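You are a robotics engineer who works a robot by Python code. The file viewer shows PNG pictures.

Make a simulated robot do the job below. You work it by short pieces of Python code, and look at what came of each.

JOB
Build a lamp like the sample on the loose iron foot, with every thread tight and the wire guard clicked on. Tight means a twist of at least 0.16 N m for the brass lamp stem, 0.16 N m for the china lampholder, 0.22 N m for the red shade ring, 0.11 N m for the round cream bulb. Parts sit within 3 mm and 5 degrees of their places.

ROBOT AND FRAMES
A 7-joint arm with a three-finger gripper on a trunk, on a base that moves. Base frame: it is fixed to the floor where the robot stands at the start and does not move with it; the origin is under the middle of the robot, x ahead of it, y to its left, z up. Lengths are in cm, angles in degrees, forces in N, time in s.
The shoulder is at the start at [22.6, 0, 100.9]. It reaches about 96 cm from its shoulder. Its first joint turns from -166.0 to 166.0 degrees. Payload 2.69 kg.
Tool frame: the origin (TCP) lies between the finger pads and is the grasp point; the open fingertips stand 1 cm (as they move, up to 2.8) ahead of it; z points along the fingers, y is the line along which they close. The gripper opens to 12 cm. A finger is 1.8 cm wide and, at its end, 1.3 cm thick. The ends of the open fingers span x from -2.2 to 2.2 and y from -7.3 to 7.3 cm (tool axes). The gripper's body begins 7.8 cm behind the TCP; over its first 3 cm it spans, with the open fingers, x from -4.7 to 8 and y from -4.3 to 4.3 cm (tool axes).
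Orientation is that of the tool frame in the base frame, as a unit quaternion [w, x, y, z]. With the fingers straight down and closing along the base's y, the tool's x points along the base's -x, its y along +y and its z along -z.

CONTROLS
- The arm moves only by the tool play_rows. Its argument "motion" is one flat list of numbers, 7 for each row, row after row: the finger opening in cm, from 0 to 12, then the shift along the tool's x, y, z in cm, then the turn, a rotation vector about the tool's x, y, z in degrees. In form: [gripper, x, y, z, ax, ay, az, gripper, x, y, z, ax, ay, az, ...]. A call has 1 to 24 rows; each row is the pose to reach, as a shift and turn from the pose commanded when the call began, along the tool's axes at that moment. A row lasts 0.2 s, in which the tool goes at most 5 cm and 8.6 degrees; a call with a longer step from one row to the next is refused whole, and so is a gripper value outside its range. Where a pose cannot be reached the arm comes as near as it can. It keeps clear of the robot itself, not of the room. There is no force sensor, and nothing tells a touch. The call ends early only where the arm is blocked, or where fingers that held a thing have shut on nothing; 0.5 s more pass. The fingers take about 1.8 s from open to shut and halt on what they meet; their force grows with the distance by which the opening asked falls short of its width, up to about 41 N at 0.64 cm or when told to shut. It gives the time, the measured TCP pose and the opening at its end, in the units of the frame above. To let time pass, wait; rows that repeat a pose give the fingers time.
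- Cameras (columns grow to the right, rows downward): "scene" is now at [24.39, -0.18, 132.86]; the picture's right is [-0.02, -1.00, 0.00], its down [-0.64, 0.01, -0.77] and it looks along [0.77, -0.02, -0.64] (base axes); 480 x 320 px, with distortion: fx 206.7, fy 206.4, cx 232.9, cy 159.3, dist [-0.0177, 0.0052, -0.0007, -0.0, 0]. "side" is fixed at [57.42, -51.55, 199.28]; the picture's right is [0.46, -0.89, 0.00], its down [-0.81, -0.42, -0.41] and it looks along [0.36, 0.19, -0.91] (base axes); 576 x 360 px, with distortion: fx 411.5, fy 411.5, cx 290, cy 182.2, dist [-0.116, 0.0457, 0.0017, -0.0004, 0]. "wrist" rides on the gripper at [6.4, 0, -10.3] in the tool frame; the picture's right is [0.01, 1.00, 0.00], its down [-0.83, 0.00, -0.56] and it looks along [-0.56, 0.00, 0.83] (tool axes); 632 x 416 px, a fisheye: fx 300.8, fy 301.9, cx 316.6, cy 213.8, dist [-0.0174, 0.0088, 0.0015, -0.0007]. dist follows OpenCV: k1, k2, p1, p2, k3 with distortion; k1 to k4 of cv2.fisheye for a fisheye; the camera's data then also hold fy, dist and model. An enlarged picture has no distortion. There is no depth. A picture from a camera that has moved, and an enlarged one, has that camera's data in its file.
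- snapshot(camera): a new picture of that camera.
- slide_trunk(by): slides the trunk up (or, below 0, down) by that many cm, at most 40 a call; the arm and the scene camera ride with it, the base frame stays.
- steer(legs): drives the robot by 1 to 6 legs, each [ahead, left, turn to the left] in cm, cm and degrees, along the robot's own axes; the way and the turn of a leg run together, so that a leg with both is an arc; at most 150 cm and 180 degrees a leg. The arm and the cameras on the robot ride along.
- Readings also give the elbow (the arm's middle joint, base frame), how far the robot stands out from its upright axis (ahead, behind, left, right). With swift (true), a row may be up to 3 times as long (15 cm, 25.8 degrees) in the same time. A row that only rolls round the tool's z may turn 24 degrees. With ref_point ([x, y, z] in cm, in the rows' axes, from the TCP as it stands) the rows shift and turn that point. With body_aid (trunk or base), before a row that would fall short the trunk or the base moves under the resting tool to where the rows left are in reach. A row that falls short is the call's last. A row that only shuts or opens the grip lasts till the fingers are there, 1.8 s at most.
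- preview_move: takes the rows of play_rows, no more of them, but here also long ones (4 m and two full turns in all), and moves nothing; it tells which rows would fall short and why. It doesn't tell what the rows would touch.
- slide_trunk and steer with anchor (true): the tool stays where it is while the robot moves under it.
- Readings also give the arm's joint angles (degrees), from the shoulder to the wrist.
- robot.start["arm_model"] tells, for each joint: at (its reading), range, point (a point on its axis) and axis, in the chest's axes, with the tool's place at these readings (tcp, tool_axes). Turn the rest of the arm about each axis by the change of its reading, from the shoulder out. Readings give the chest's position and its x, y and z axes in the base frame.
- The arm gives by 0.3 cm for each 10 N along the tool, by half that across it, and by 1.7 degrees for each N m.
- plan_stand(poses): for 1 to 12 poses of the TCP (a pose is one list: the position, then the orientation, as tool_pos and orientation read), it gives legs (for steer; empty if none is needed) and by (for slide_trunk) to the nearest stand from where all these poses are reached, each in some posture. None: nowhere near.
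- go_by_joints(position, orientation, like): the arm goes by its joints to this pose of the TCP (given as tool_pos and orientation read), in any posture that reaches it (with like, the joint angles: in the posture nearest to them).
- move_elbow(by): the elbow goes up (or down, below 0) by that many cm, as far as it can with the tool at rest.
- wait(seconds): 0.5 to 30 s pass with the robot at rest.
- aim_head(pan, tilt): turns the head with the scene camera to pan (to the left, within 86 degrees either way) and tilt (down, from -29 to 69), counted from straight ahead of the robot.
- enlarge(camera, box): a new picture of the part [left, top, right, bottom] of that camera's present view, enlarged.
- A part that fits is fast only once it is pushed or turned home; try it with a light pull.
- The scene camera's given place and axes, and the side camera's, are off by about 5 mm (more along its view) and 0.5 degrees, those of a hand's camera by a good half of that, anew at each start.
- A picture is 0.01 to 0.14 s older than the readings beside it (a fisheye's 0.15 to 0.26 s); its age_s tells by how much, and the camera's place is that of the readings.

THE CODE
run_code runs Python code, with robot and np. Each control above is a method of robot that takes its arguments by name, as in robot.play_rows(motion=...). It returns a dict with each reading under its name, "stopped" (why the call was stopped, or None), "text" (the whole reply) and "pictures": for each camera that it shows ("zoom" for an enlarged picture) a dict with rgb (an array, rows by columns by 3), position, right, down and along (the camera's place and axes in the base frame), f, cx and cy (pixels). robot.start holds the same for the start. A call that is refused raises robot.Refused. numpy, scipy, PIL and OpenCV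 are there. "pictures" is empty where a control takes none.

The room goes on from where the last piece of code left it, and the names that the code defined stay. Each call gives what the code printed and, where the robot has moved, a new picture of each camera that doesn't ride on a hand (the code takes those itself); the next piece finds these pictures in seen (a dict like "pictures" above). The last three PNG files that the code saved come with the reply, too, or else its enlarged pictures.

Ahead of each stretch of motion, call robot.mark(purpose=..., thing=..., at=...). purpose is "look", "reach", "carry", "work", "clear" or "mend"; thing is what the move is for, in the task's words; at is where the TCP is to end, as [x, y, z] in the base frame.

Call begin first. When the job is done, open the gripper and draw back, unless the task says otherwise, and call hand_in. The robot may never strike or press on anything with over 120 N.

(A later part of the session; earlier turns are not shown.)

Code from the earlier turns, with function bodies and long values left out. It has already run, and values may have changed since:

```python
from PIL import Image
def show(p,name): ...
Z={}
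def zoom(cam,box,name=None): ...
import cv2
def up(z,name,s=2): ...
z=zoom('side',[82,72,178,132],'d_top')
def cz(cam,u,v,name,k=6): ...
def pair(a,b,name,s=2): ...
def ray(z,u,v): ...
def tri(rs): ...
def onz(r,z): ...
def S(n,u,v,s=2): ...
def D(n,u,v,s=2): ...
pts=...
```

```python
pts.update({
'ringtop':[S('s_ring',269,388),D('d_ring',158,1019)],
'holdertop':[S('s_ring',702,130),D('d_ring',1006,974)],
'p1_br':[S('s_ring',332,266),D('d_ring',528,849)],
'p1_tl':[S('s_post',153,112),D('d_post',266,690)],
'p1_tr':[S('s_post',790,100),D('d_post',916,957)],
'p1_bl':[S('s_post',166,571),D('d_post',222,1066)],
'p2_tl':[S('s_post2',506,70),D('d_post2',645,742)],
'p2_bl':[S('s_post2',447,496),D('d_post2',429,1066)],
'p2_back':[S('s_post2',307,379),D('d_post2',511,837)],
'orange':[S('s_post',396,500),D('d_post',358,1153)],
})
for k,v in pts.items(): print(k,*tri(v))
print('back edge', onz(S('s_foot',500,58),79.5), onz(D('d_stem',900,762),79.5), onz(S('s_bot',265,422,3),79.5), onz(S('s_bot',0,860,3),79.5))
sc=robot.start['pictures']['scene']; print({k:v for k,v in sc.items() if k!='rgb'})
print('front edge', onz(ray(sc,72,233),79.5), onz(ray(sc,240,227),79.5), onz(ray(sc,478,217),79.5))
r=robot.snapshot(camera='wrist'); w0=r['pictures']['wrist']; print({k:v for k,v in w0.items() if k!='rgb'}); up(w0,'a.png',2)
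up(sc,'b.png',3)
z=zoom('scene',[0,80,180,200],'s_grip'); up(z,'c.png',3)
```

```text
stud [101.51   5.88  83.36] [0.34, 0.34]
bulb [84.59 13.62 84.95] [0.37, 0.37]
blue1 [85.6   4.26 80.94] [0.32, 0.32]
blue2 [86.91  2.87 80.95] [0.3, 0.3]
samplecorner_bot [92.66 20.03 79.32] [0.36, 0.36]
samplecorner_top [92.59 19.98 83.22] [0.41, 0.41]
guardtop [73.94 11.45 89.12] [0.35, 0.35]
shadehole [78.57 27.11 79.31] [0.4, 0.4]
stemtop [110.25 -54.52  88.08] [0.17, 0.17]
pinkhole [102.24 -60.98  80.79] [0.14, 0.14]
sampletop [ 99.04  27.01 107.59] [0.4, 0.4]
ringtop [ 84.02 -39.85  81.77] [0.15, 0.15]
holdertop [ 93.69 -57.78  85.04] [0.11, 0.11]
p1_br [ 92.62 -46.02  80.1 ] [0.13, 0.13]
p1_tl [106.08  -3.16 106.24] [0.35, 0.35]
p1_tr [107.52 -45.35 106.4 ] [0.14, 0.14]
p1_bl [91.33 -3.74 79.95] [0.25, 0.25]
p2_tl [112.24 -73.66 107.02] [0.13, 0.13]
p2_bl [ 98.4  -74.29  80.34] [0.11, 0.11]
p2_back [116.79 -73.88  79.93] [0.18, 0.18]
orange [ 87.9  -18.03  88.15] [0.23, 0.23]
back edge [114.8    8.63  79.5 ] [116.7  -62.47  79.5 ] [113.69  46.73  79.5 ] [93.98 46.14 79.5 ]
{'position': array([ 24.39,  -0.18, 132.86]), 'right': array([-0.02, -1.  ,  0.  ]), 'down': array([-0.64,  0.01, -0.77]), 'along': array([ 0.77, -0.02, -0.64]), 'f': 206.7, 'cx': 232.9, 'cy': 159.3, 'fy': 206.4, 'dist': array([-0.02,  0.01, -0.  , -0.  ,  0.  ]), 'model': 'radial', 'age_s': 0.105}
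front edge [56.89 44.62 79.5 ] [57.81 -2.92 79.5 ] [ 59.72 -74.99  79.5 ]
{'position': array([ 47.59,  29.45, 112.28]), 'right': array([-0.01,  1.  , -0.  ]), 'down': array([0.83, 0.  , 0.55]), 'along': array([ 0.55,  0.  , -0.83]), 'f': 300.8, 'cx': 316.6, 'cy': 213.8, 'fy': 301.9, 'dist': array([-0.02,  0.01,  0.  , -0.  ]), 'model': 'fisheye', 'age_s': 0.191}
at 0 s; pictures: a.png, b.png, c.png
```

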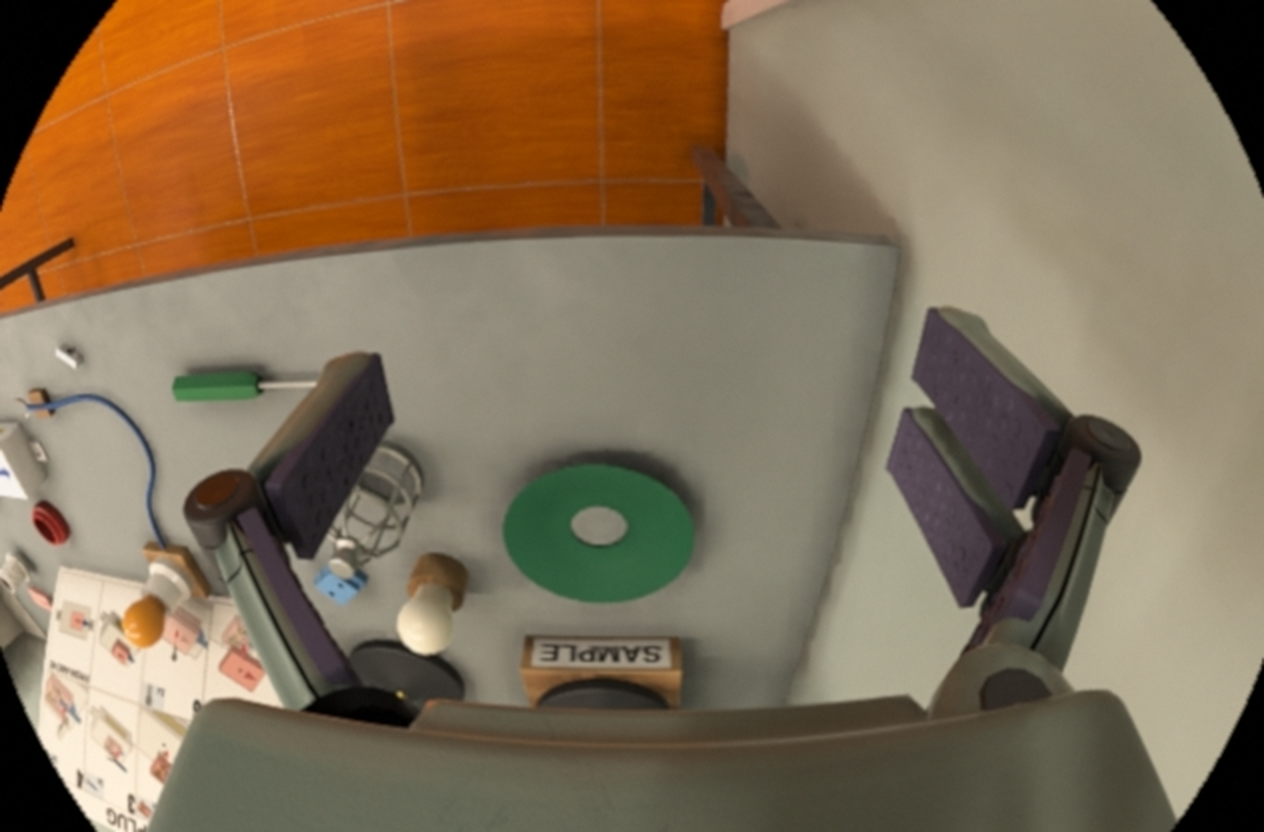

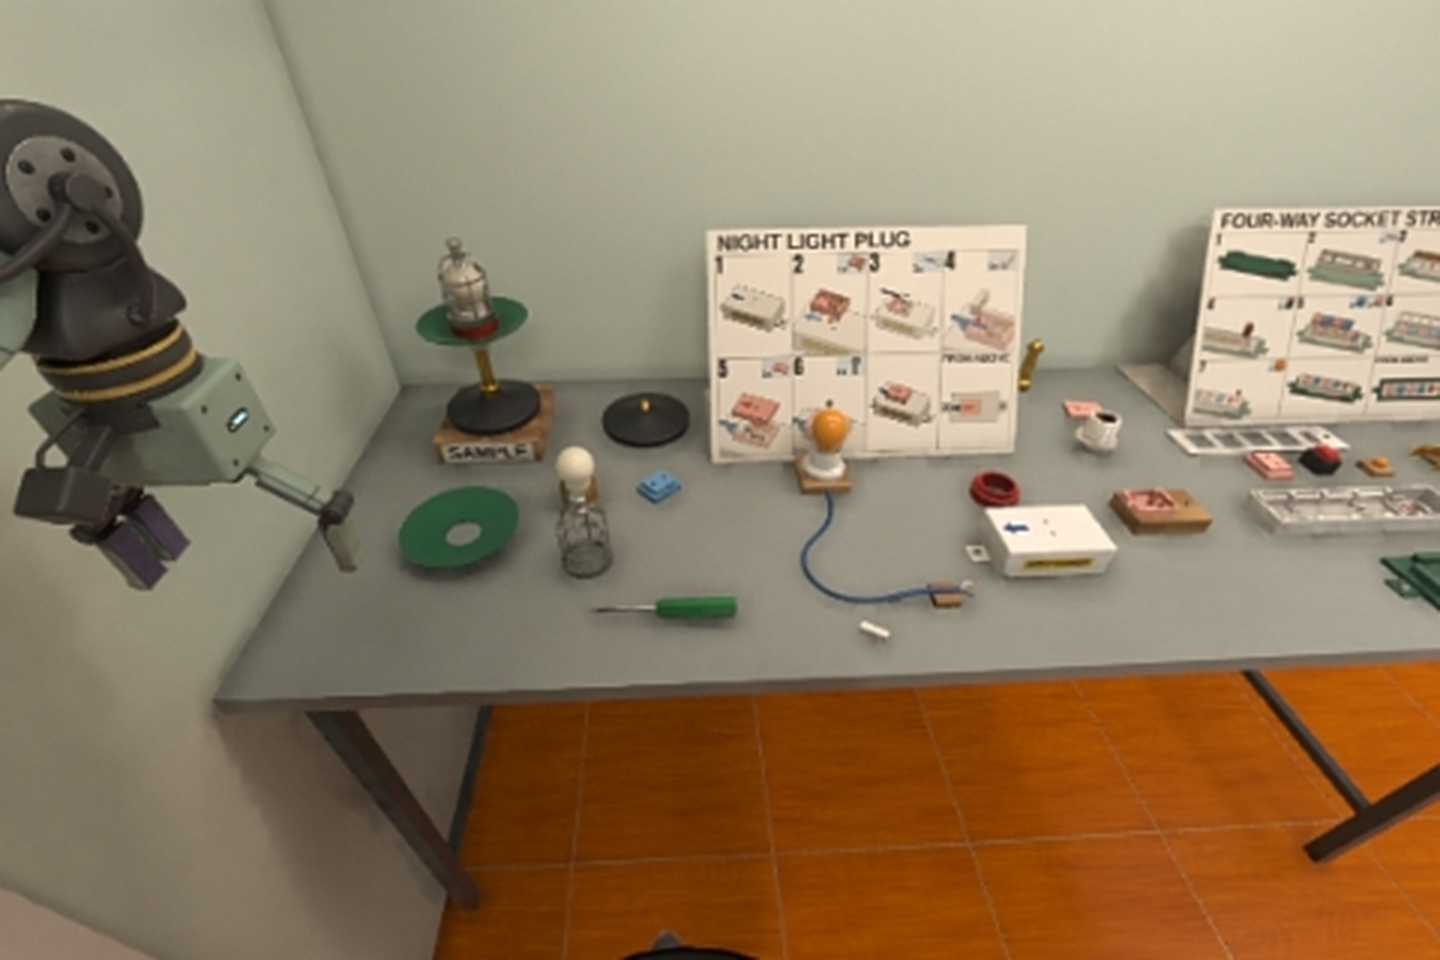

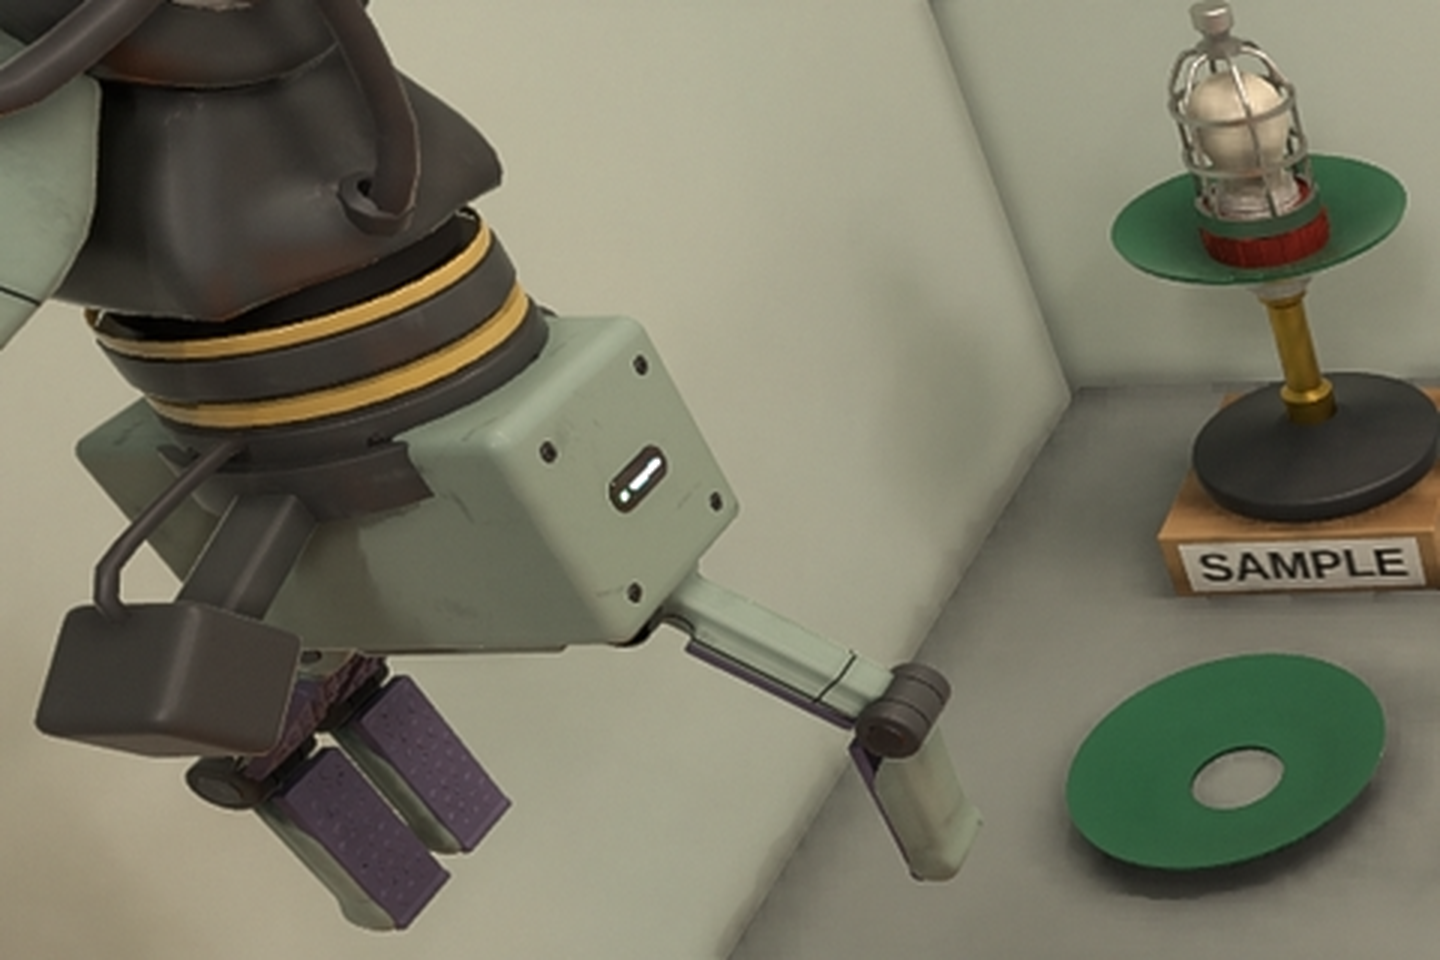

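```python
from scipy.spatial.transform import Rotation as Rot
from scipy.optimize import least_squares
def proj(z,P):
    P=np.atleast_2d(P)-z['position']
    x=P@z['right'];y=P@z['down'];w=P@z['along']
    if z.get('model')=='fisheye':
        r=np.hypot(x,y);th=np.arctan2(r,w);k=z['dist']
        td=th*(1+k[0]*th**2+k[1]*th**4+k[2]*th**6+k[3]*th**8)
        a=x*td/np.maximum(r,1e-9);b=y*td/np.maximum(r,1e-9)
    else:
        a=x/w;b=y/w
        if z.get('model')=='radial':
            k=z['dist'];r2=a*a+b*b;g=1+k[0]*r2+k[1]*r2**2+k[4]*r2**3
            a,b=a*g+2*k[2]*a*b+k[3]*(r2+2*a*a),b*g+k[2]*(r2+2*b*b)+2*k[3]*a*b
    return np.c_[z['cx']+z['f']*a,z['cy']+z.get('fy',z['f'])*b]
def ray(z,u,v):
    a=(u-z['cx'])/z['f'];b=(v-z['cy'])/z.get('fy',z['f']);w=1
    if z.get('model')=='fisheye':
        td=np.hypot(a,b);k=z['dist'];th=td
        for i in range(20): th=td/(1+k[0]*th**2+k[1]*th**4+k[2]*th**6+k[3]*th**8)
        s=np.sin(th)/max(td,1e-9);a*=s;b*=s;w=np.cos(th)
    elif z.get('model')=='radial':
        a,b=cv2.undistortPoints(np.array([[[a,b]]],float),np.eye(3),np.array(z['dist'],float))[0,0]
    d=w*z['along']+a*z['right']+b*z['down']
    return np.array(z['position'],float), d/np.linalg.norm(d)
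def vline(rs):
    A=[];b=[]
    for o,d in rs:
        n=np.array([-d[1],d[0]]);n/=np.linalg.norm(n);A.append(n);b.append(n@o[:2])
    return np.linalg.lstsq(np.array(A),np.array(b),rcond=None)[0]
print('wall corner',vline([S('s_bot',90,0,3),S('s_bot',243,440,3),S('d_top',476,0),S('d_top',543,110)]))
print('table corner',tri([S('s_bot',263,421,3),S('d_top',548,115)]))
def circ(c,r,n=90,R=np.eye(3)):
    t=np.linspace(0,2*np.pi,n); return np.array(c)+(R@np.c_[r*np.cos(t),r*np.sin(t),0*t].T).T
def overlay(z,curves,name=None,s=2,col=(255,0,255)):
    im=cv2.resize(z['rgb'],None,fx=s,fy=s,interpolation=cv2.INTER_CUBIC).copy()
    for c in curves:
        p=(proj(z,c)+.5)*s-.5
        if len(p)==1: cv2.circle(im,tuple(int(a) for a in np.round(p[0]*16)),40,col,1,cv2.LINE_AA,4)
        else: cv2.polylines(im,[np.round(np.clip(p,-1e5,1e5)*16).astype(np.int32)],False,col,1,cv2.LINE_AA,4)
    if name: Image.fromarray(im).save(name)
    return im
tp=np.array(robot.start['tool_pos'])
z=zoom('scene',[0,20,270,200],'s_grip2')
overlay(z,[circ(tp+[0,0,h],r) for h,r in [(7.8,4.3),(14.5,4),(23.5,5)]]+[np.array([tp+[0,0,-1],tp+[0,0,23.5]])],'a.png',3)
print({k:(v) for k,v in robot.start.items() if k not in('pictures','text','arm_model')})
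up(zoom('wrist',[400,130,600,330],'w_f2'),'b.png'); up(zoom('wrist',[70,160,240,330],'w_f1'),'c.png')
```

```text
wall corner [114.94  48.11]
table corner (array([113.91,  46.53,  79.13]), [0.45, 0.45])
{'stopped': None, 'time_s': 0.0, 'tool_pos': [54.19, 29.54, 101.94], 'orientation': [0.0, 0.0, 1.0, 0.0], 'opening': 12.03, 'joint angles': [-97.0, 103.2, 62.4, 104.6, -111.2, -112.2, -15.1], 'elbow': [21.73, 34.71, 110.81], 'trunk travel left (down, up)': [-58.6, 2.7], 'robot x, y, heading': [0.13, -0.17, -0.0], 'stands out': [58.8, 30.6, 41.5, 30.6], 'chest position': [12.65, 0.03, 100.99], 'chest axes': [[1.0, 0.0, 0.0], [0.0, 1.0, 0.0], [0.0, 0.0, 1.0]], 'head pan, tilt': [-1.2, 39.7]}
at 0 s; pictures: a.png, b.png, c.png
```

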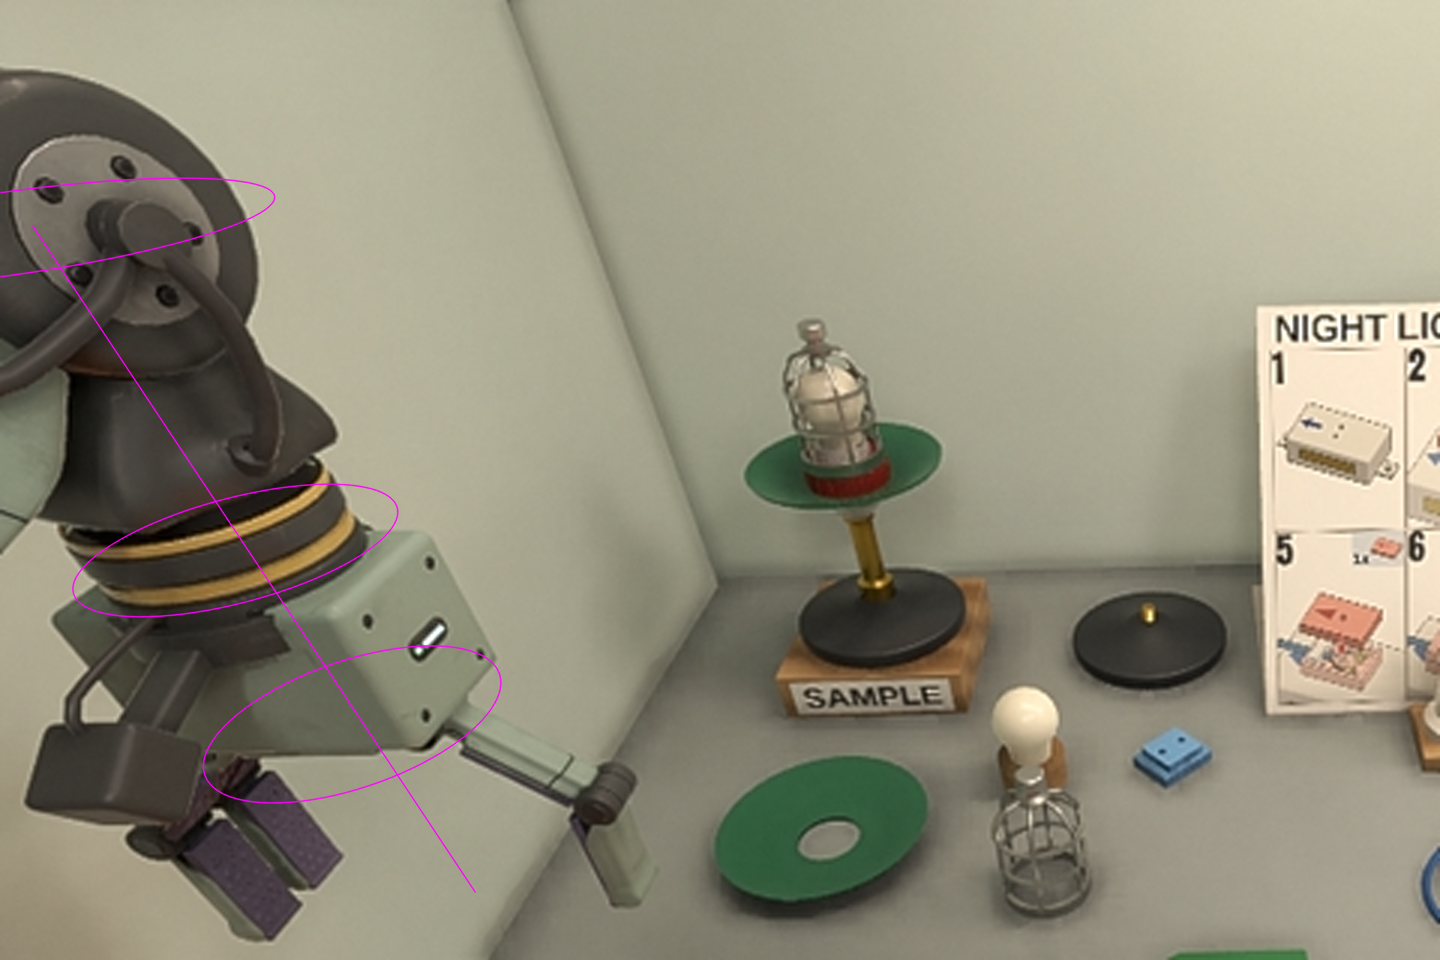

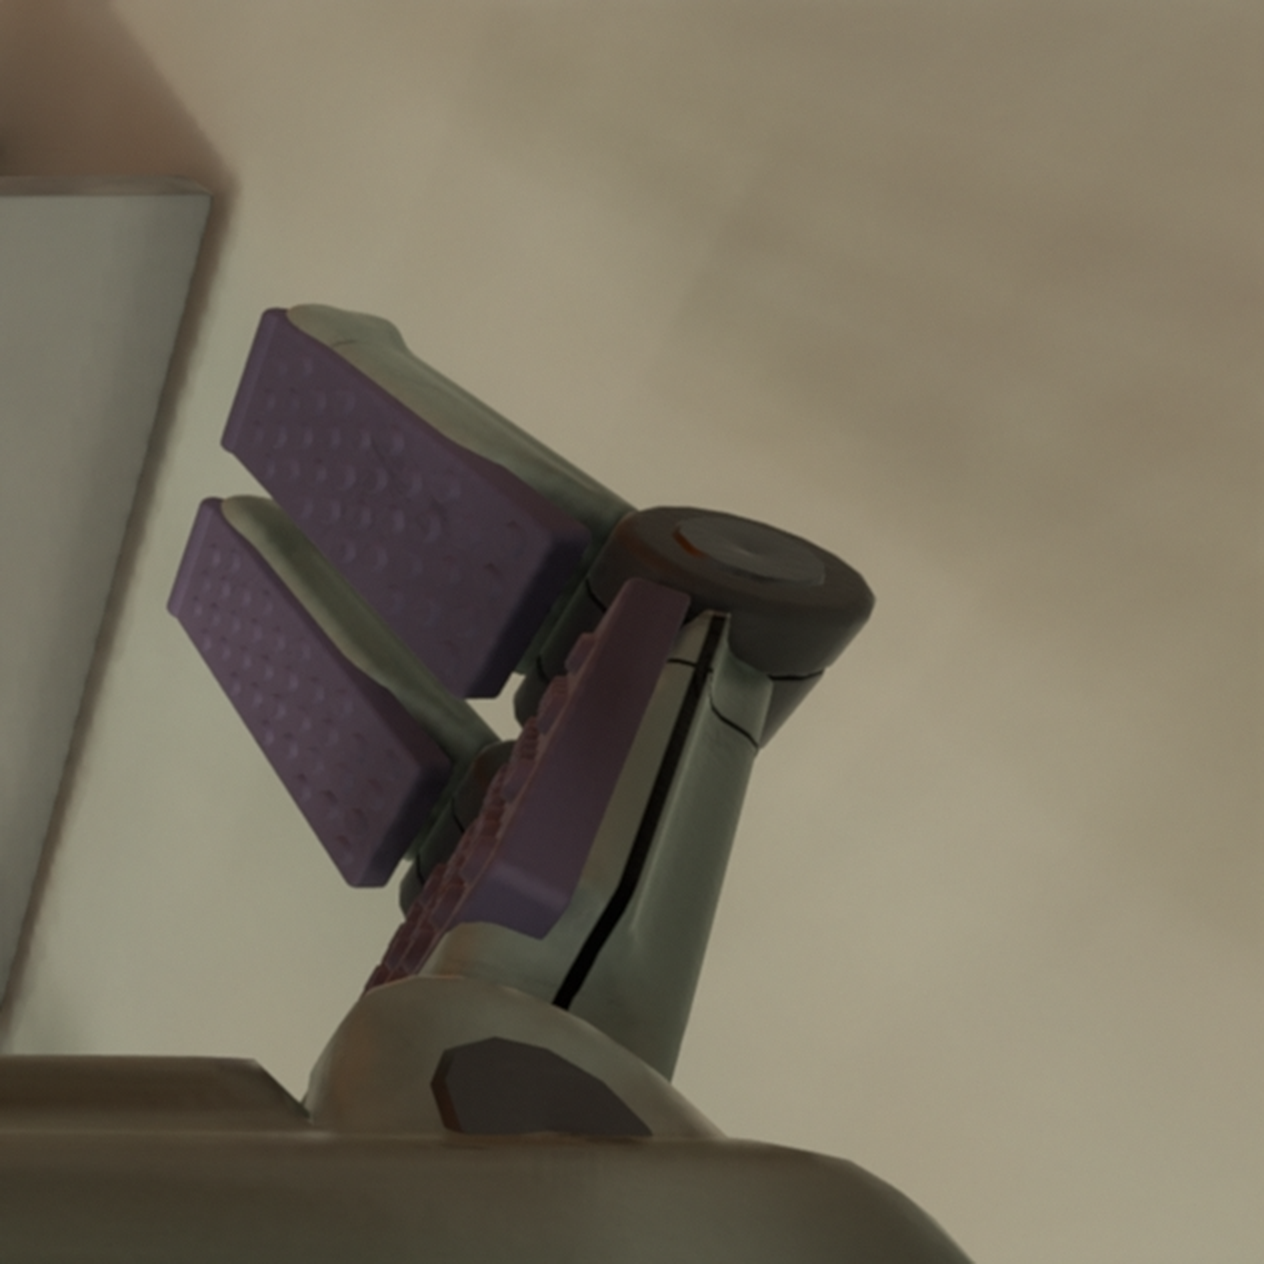

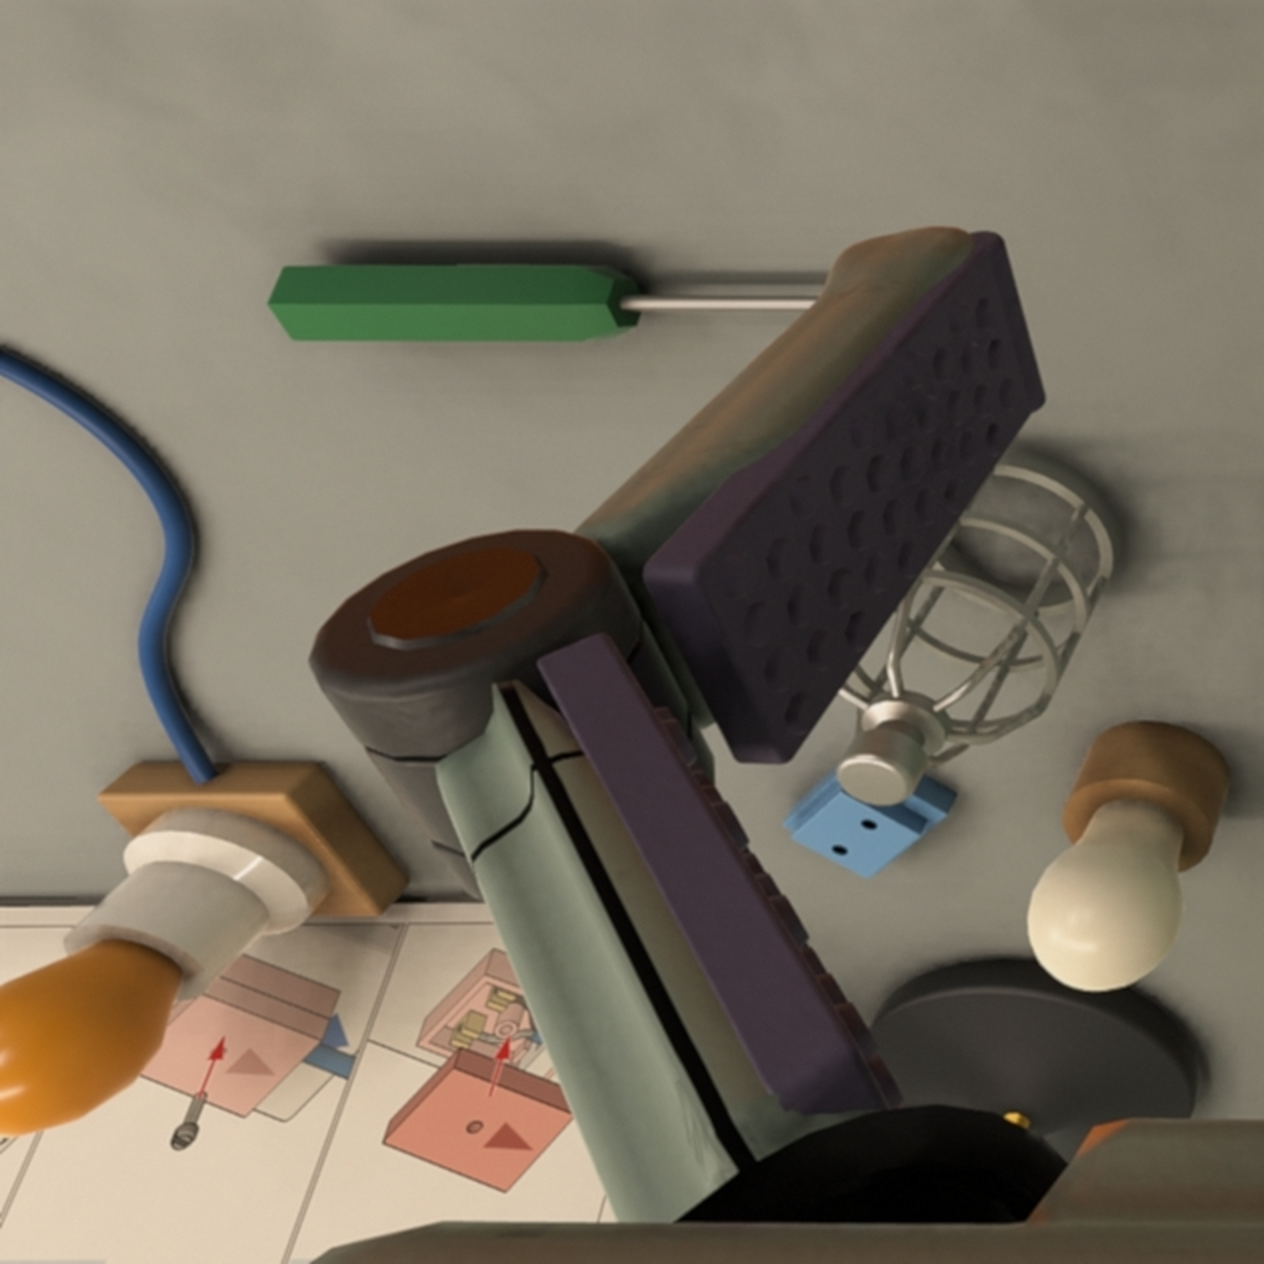

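```python
def Rq(q): return Rot.from_quat([q[1],q[2],q[3],q[0]]).as_matrix()
def qR(R):
    q=Rot.from_matrix(R).as_quat(); return [float(q[3]),float(q[0]),float(q[1]),float(q[2])]
R0=Rq([0,0,1,0])
def onplane(r,p,n):
    o,d=r; return o+d*((p-o)@n)/(d@n)
print('cam in tool',R0.T@(w0['position']-tp))
for nm,y,pp in [('w_f2',6,[(265,312),(222,440),(200,500),(168,607),(545,535),(350,884),(425,765)]),('w_f1',-6,[(1002,237),(1045,402),(700,572),(790,757)])]:
    for u,v in pp:
        p=onplane(S(nm,u,v),tp+[0,y,0],np.array([0,1,0.])); print(nm,R0.T@(p-tp))
# heights on sample axis
def axis_h(r,xy):
    o,d=r; t=((np.array(xy)-o[:2])@d[:2])/(d[:2]@d[:2]); p=o+t*d
    return round(p[2],2), round(float(np.cross(d[:2]/np.linalg.norm(d[:2]),p[:2]-np.array(xy))),2)
def lathe(xy,z0,prof): return [circ([xy[0],xy[1],z0+h],r) for h,r in prof]
def fitcirc(rs,z=None,xy=None,x0=None):
    def f(p):
        c=p[:2] if xy is None else np.array(xy); zz=z if z is not None else p[2]
        return [np.linalg.norm(onz(r,zz)[:2]-c)-p[3] for r in rs]
    P=np.array([onz(r,z if z is not None else x0) for r in rs]); m=P.mean(0)
    s=least_squares(f,[m[0],m[1],m[2],2]); return s.x, np.abs(s.fun).max()
def crop(z,box,name,s=6,curves=[]):
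    im=overlay(z,curves,None,s); l,t,r,b=box; im=im[t*s:b*s,l*s:r*s]
    if name: Image.fromarray(im).save(name)
    return im
def hcat(ims,name):
    H=max(i.shape[0] for i in ims); Image.fromarray(np.hstack([np.pad(i,((0,H-i.shape[0]),(0,4),(0,0))) for i in ims])).save(name)
stem=[(0,1.3),(1.5,1.3),(1.9,.9),(7.2,.9),(7.4,1.2),(7.7,1.2),(8.6,.45)]
c=onz(pts['stemtop'][0],88.1); c2=onz(pts['stemtop'][1],88.1)
holder=[(0,1.2),(1.9,2.6),(2.3,2.6),(5.4,1.85),(5.4,1.4)]
h=onz(pts['holdertop'][0],85.04);h2=onz(pts['holdertop'][1],85.04)
hcat([crop(Z['s_stem'],[130,30,210,160],None,7,lathe(c,79.5,stem)),crop(Z['d_stem'],[235,10,335,135],None,7,lathe(c2,79.5,stem))],'a.png')
hcat([crop(Z['s_ring'],[275,35,395,155],None,6,lathe(h,79.64,holder)),crop(Z['d_ring'],[425,115,555,250],None,6,lathe(h2,79.64,holder))],'b.png')
ring=[(0,2.85),(1.5,2.85),(1.5,2.35),(2.2,2.35),(2.2,1.95)]
h=onz(pts['ringtop'][0],81.77);h2=onz(pts['ringtop'][1],81.77)
hcat([crop(Z['s_ring'],[65,155,195,260],None,6,lathe(h,79.57,ring)),crop(Z['d_ring'],[10,125,150,270],None,5,lathe(h2,79.57,ring))],'c.png')
```

```text
cam in tool [  6.6   -0.09 -10.34]
w_f2 [2.48 6.   0.27]
w_f2 [0.87 6.   0.31]
w_f2 [0.   6.   0.37]
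w_f2 [-1.63  6.    0.31]
w_f2 [ 2.52  6.   -4.18]
w_f2 [-1.46  6.   -4.17]
w_f2 [ 0.22  6.   -4.25]
w_f1 [ 0.67 -6.    1.59]
w_f1 [-1.18 -6.    1.55]
w_f1 [ 0.8  -6.   -3.49]
w_f1 [-0.92 -6.   -3.47]
at 0 s; pictures: a.png, b.png, c.png
```

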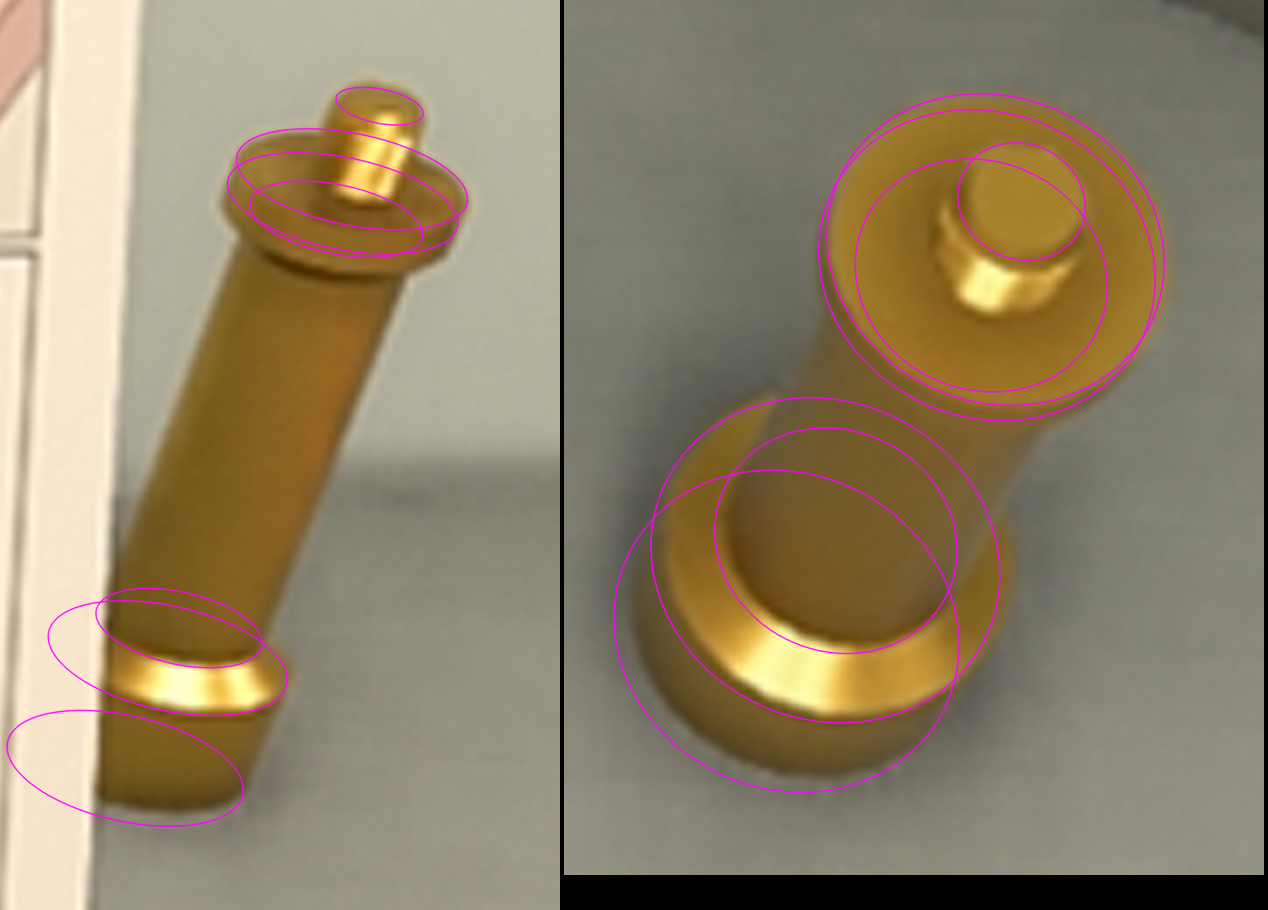

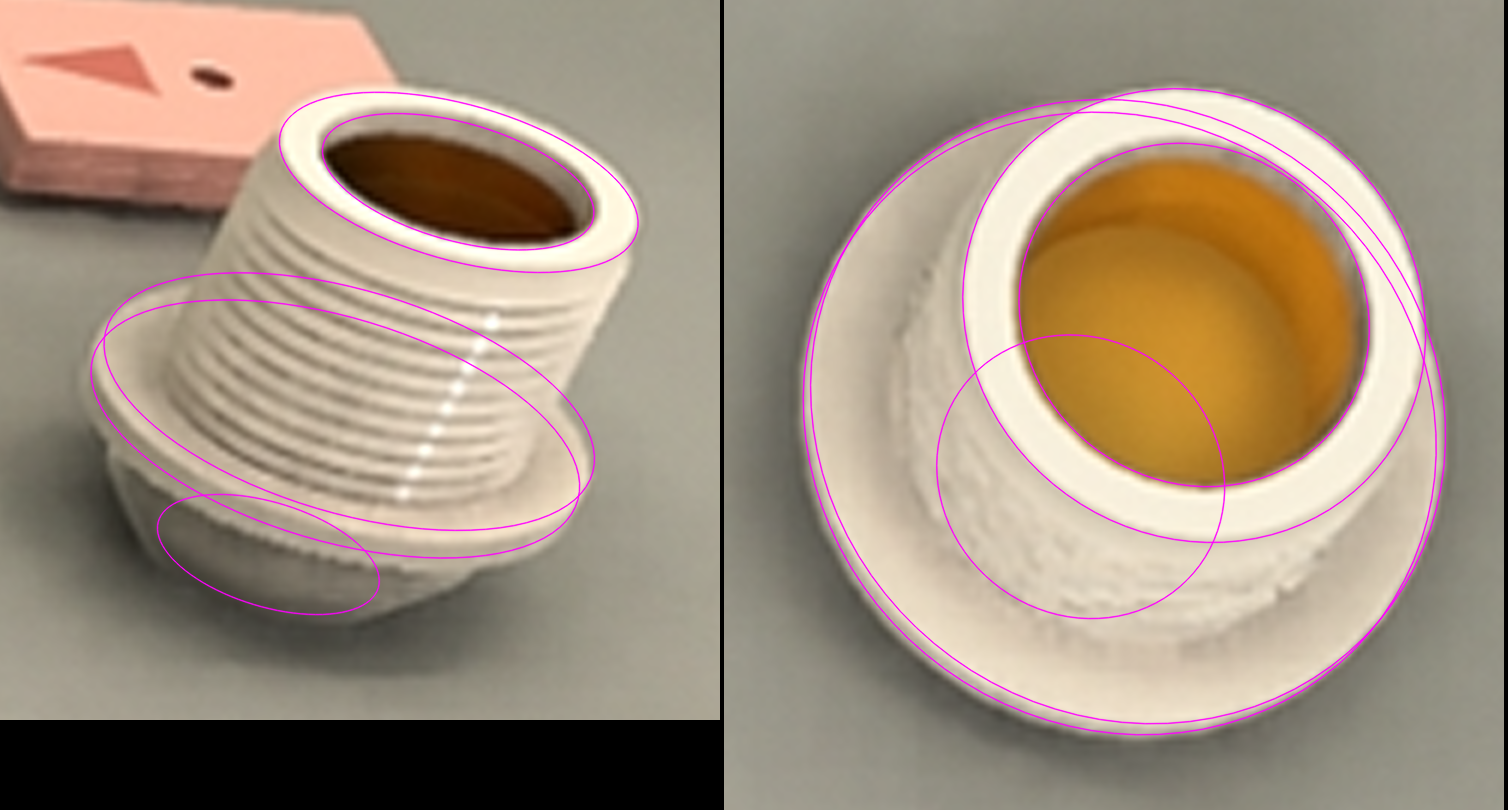

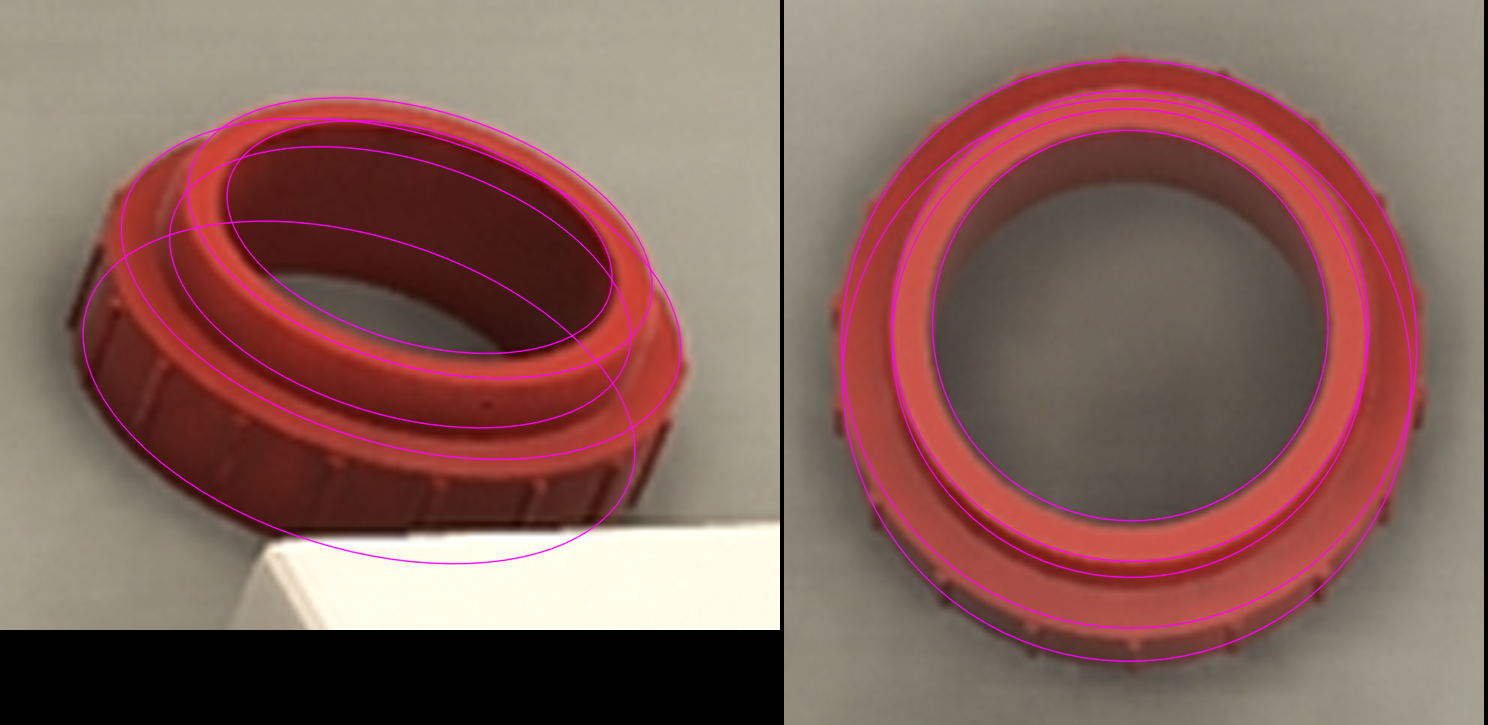

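```python
def contour_pts(mask,idx=0):
    cs,_=cv2.findContours(mask.astype(np.uint8),cv2.RETR_LIST,cv2.CHAIN_APPROX_NONE); cs=sorted(cs,key=cv2.contourArea,reverse=True); return cs[idx][:,0,:].astype(float)
z=zoom('wrist',[240,220,360,310],'w_shade0'); 
cz('side',107,178,'d_shade2')
shade=[(0,2.1),(0.3,2.1),(0.3,3.5),(2.0,7.0),(1.8,7.0)]
h=onz(pts['shadehole'][0],79.46);h2=onz(pts['shadehole'][1],79.46)
hcat([crop(Z['s_shade'],[5,85,275,290],None,3,lathe(h,79.31,shade)),crop(Z['d_shade2'],[140,40,430,320],None,3,lathe(h2,79.31,shade))],'a.png')
up(z,'b.png')
c=onz(pts['sampletop'][0],107.59)
zb=83.3
samp=[(0,6.7),(1.1,6.7),(3.0,1.3),(4.4,1.3),(9.9,1.2),(10.3,1.2),(14.5,7),(12.8,2.95),(14.2,2.95),(15.1,2.8),(15.6,1.85),(24.3,1.0),(23.3,1.0)]
ims=[crop(Z['s_top'],[100,15,350,300],None,3,lathe(c,zb,samp)),crop(Z['s_bot'],[150,40,390,300],None,3,lathe(c,zb,samp))]
hcat(ims,'c.png')
```

```text
at 0 s; pictures: a.png, b.png, c.png
```

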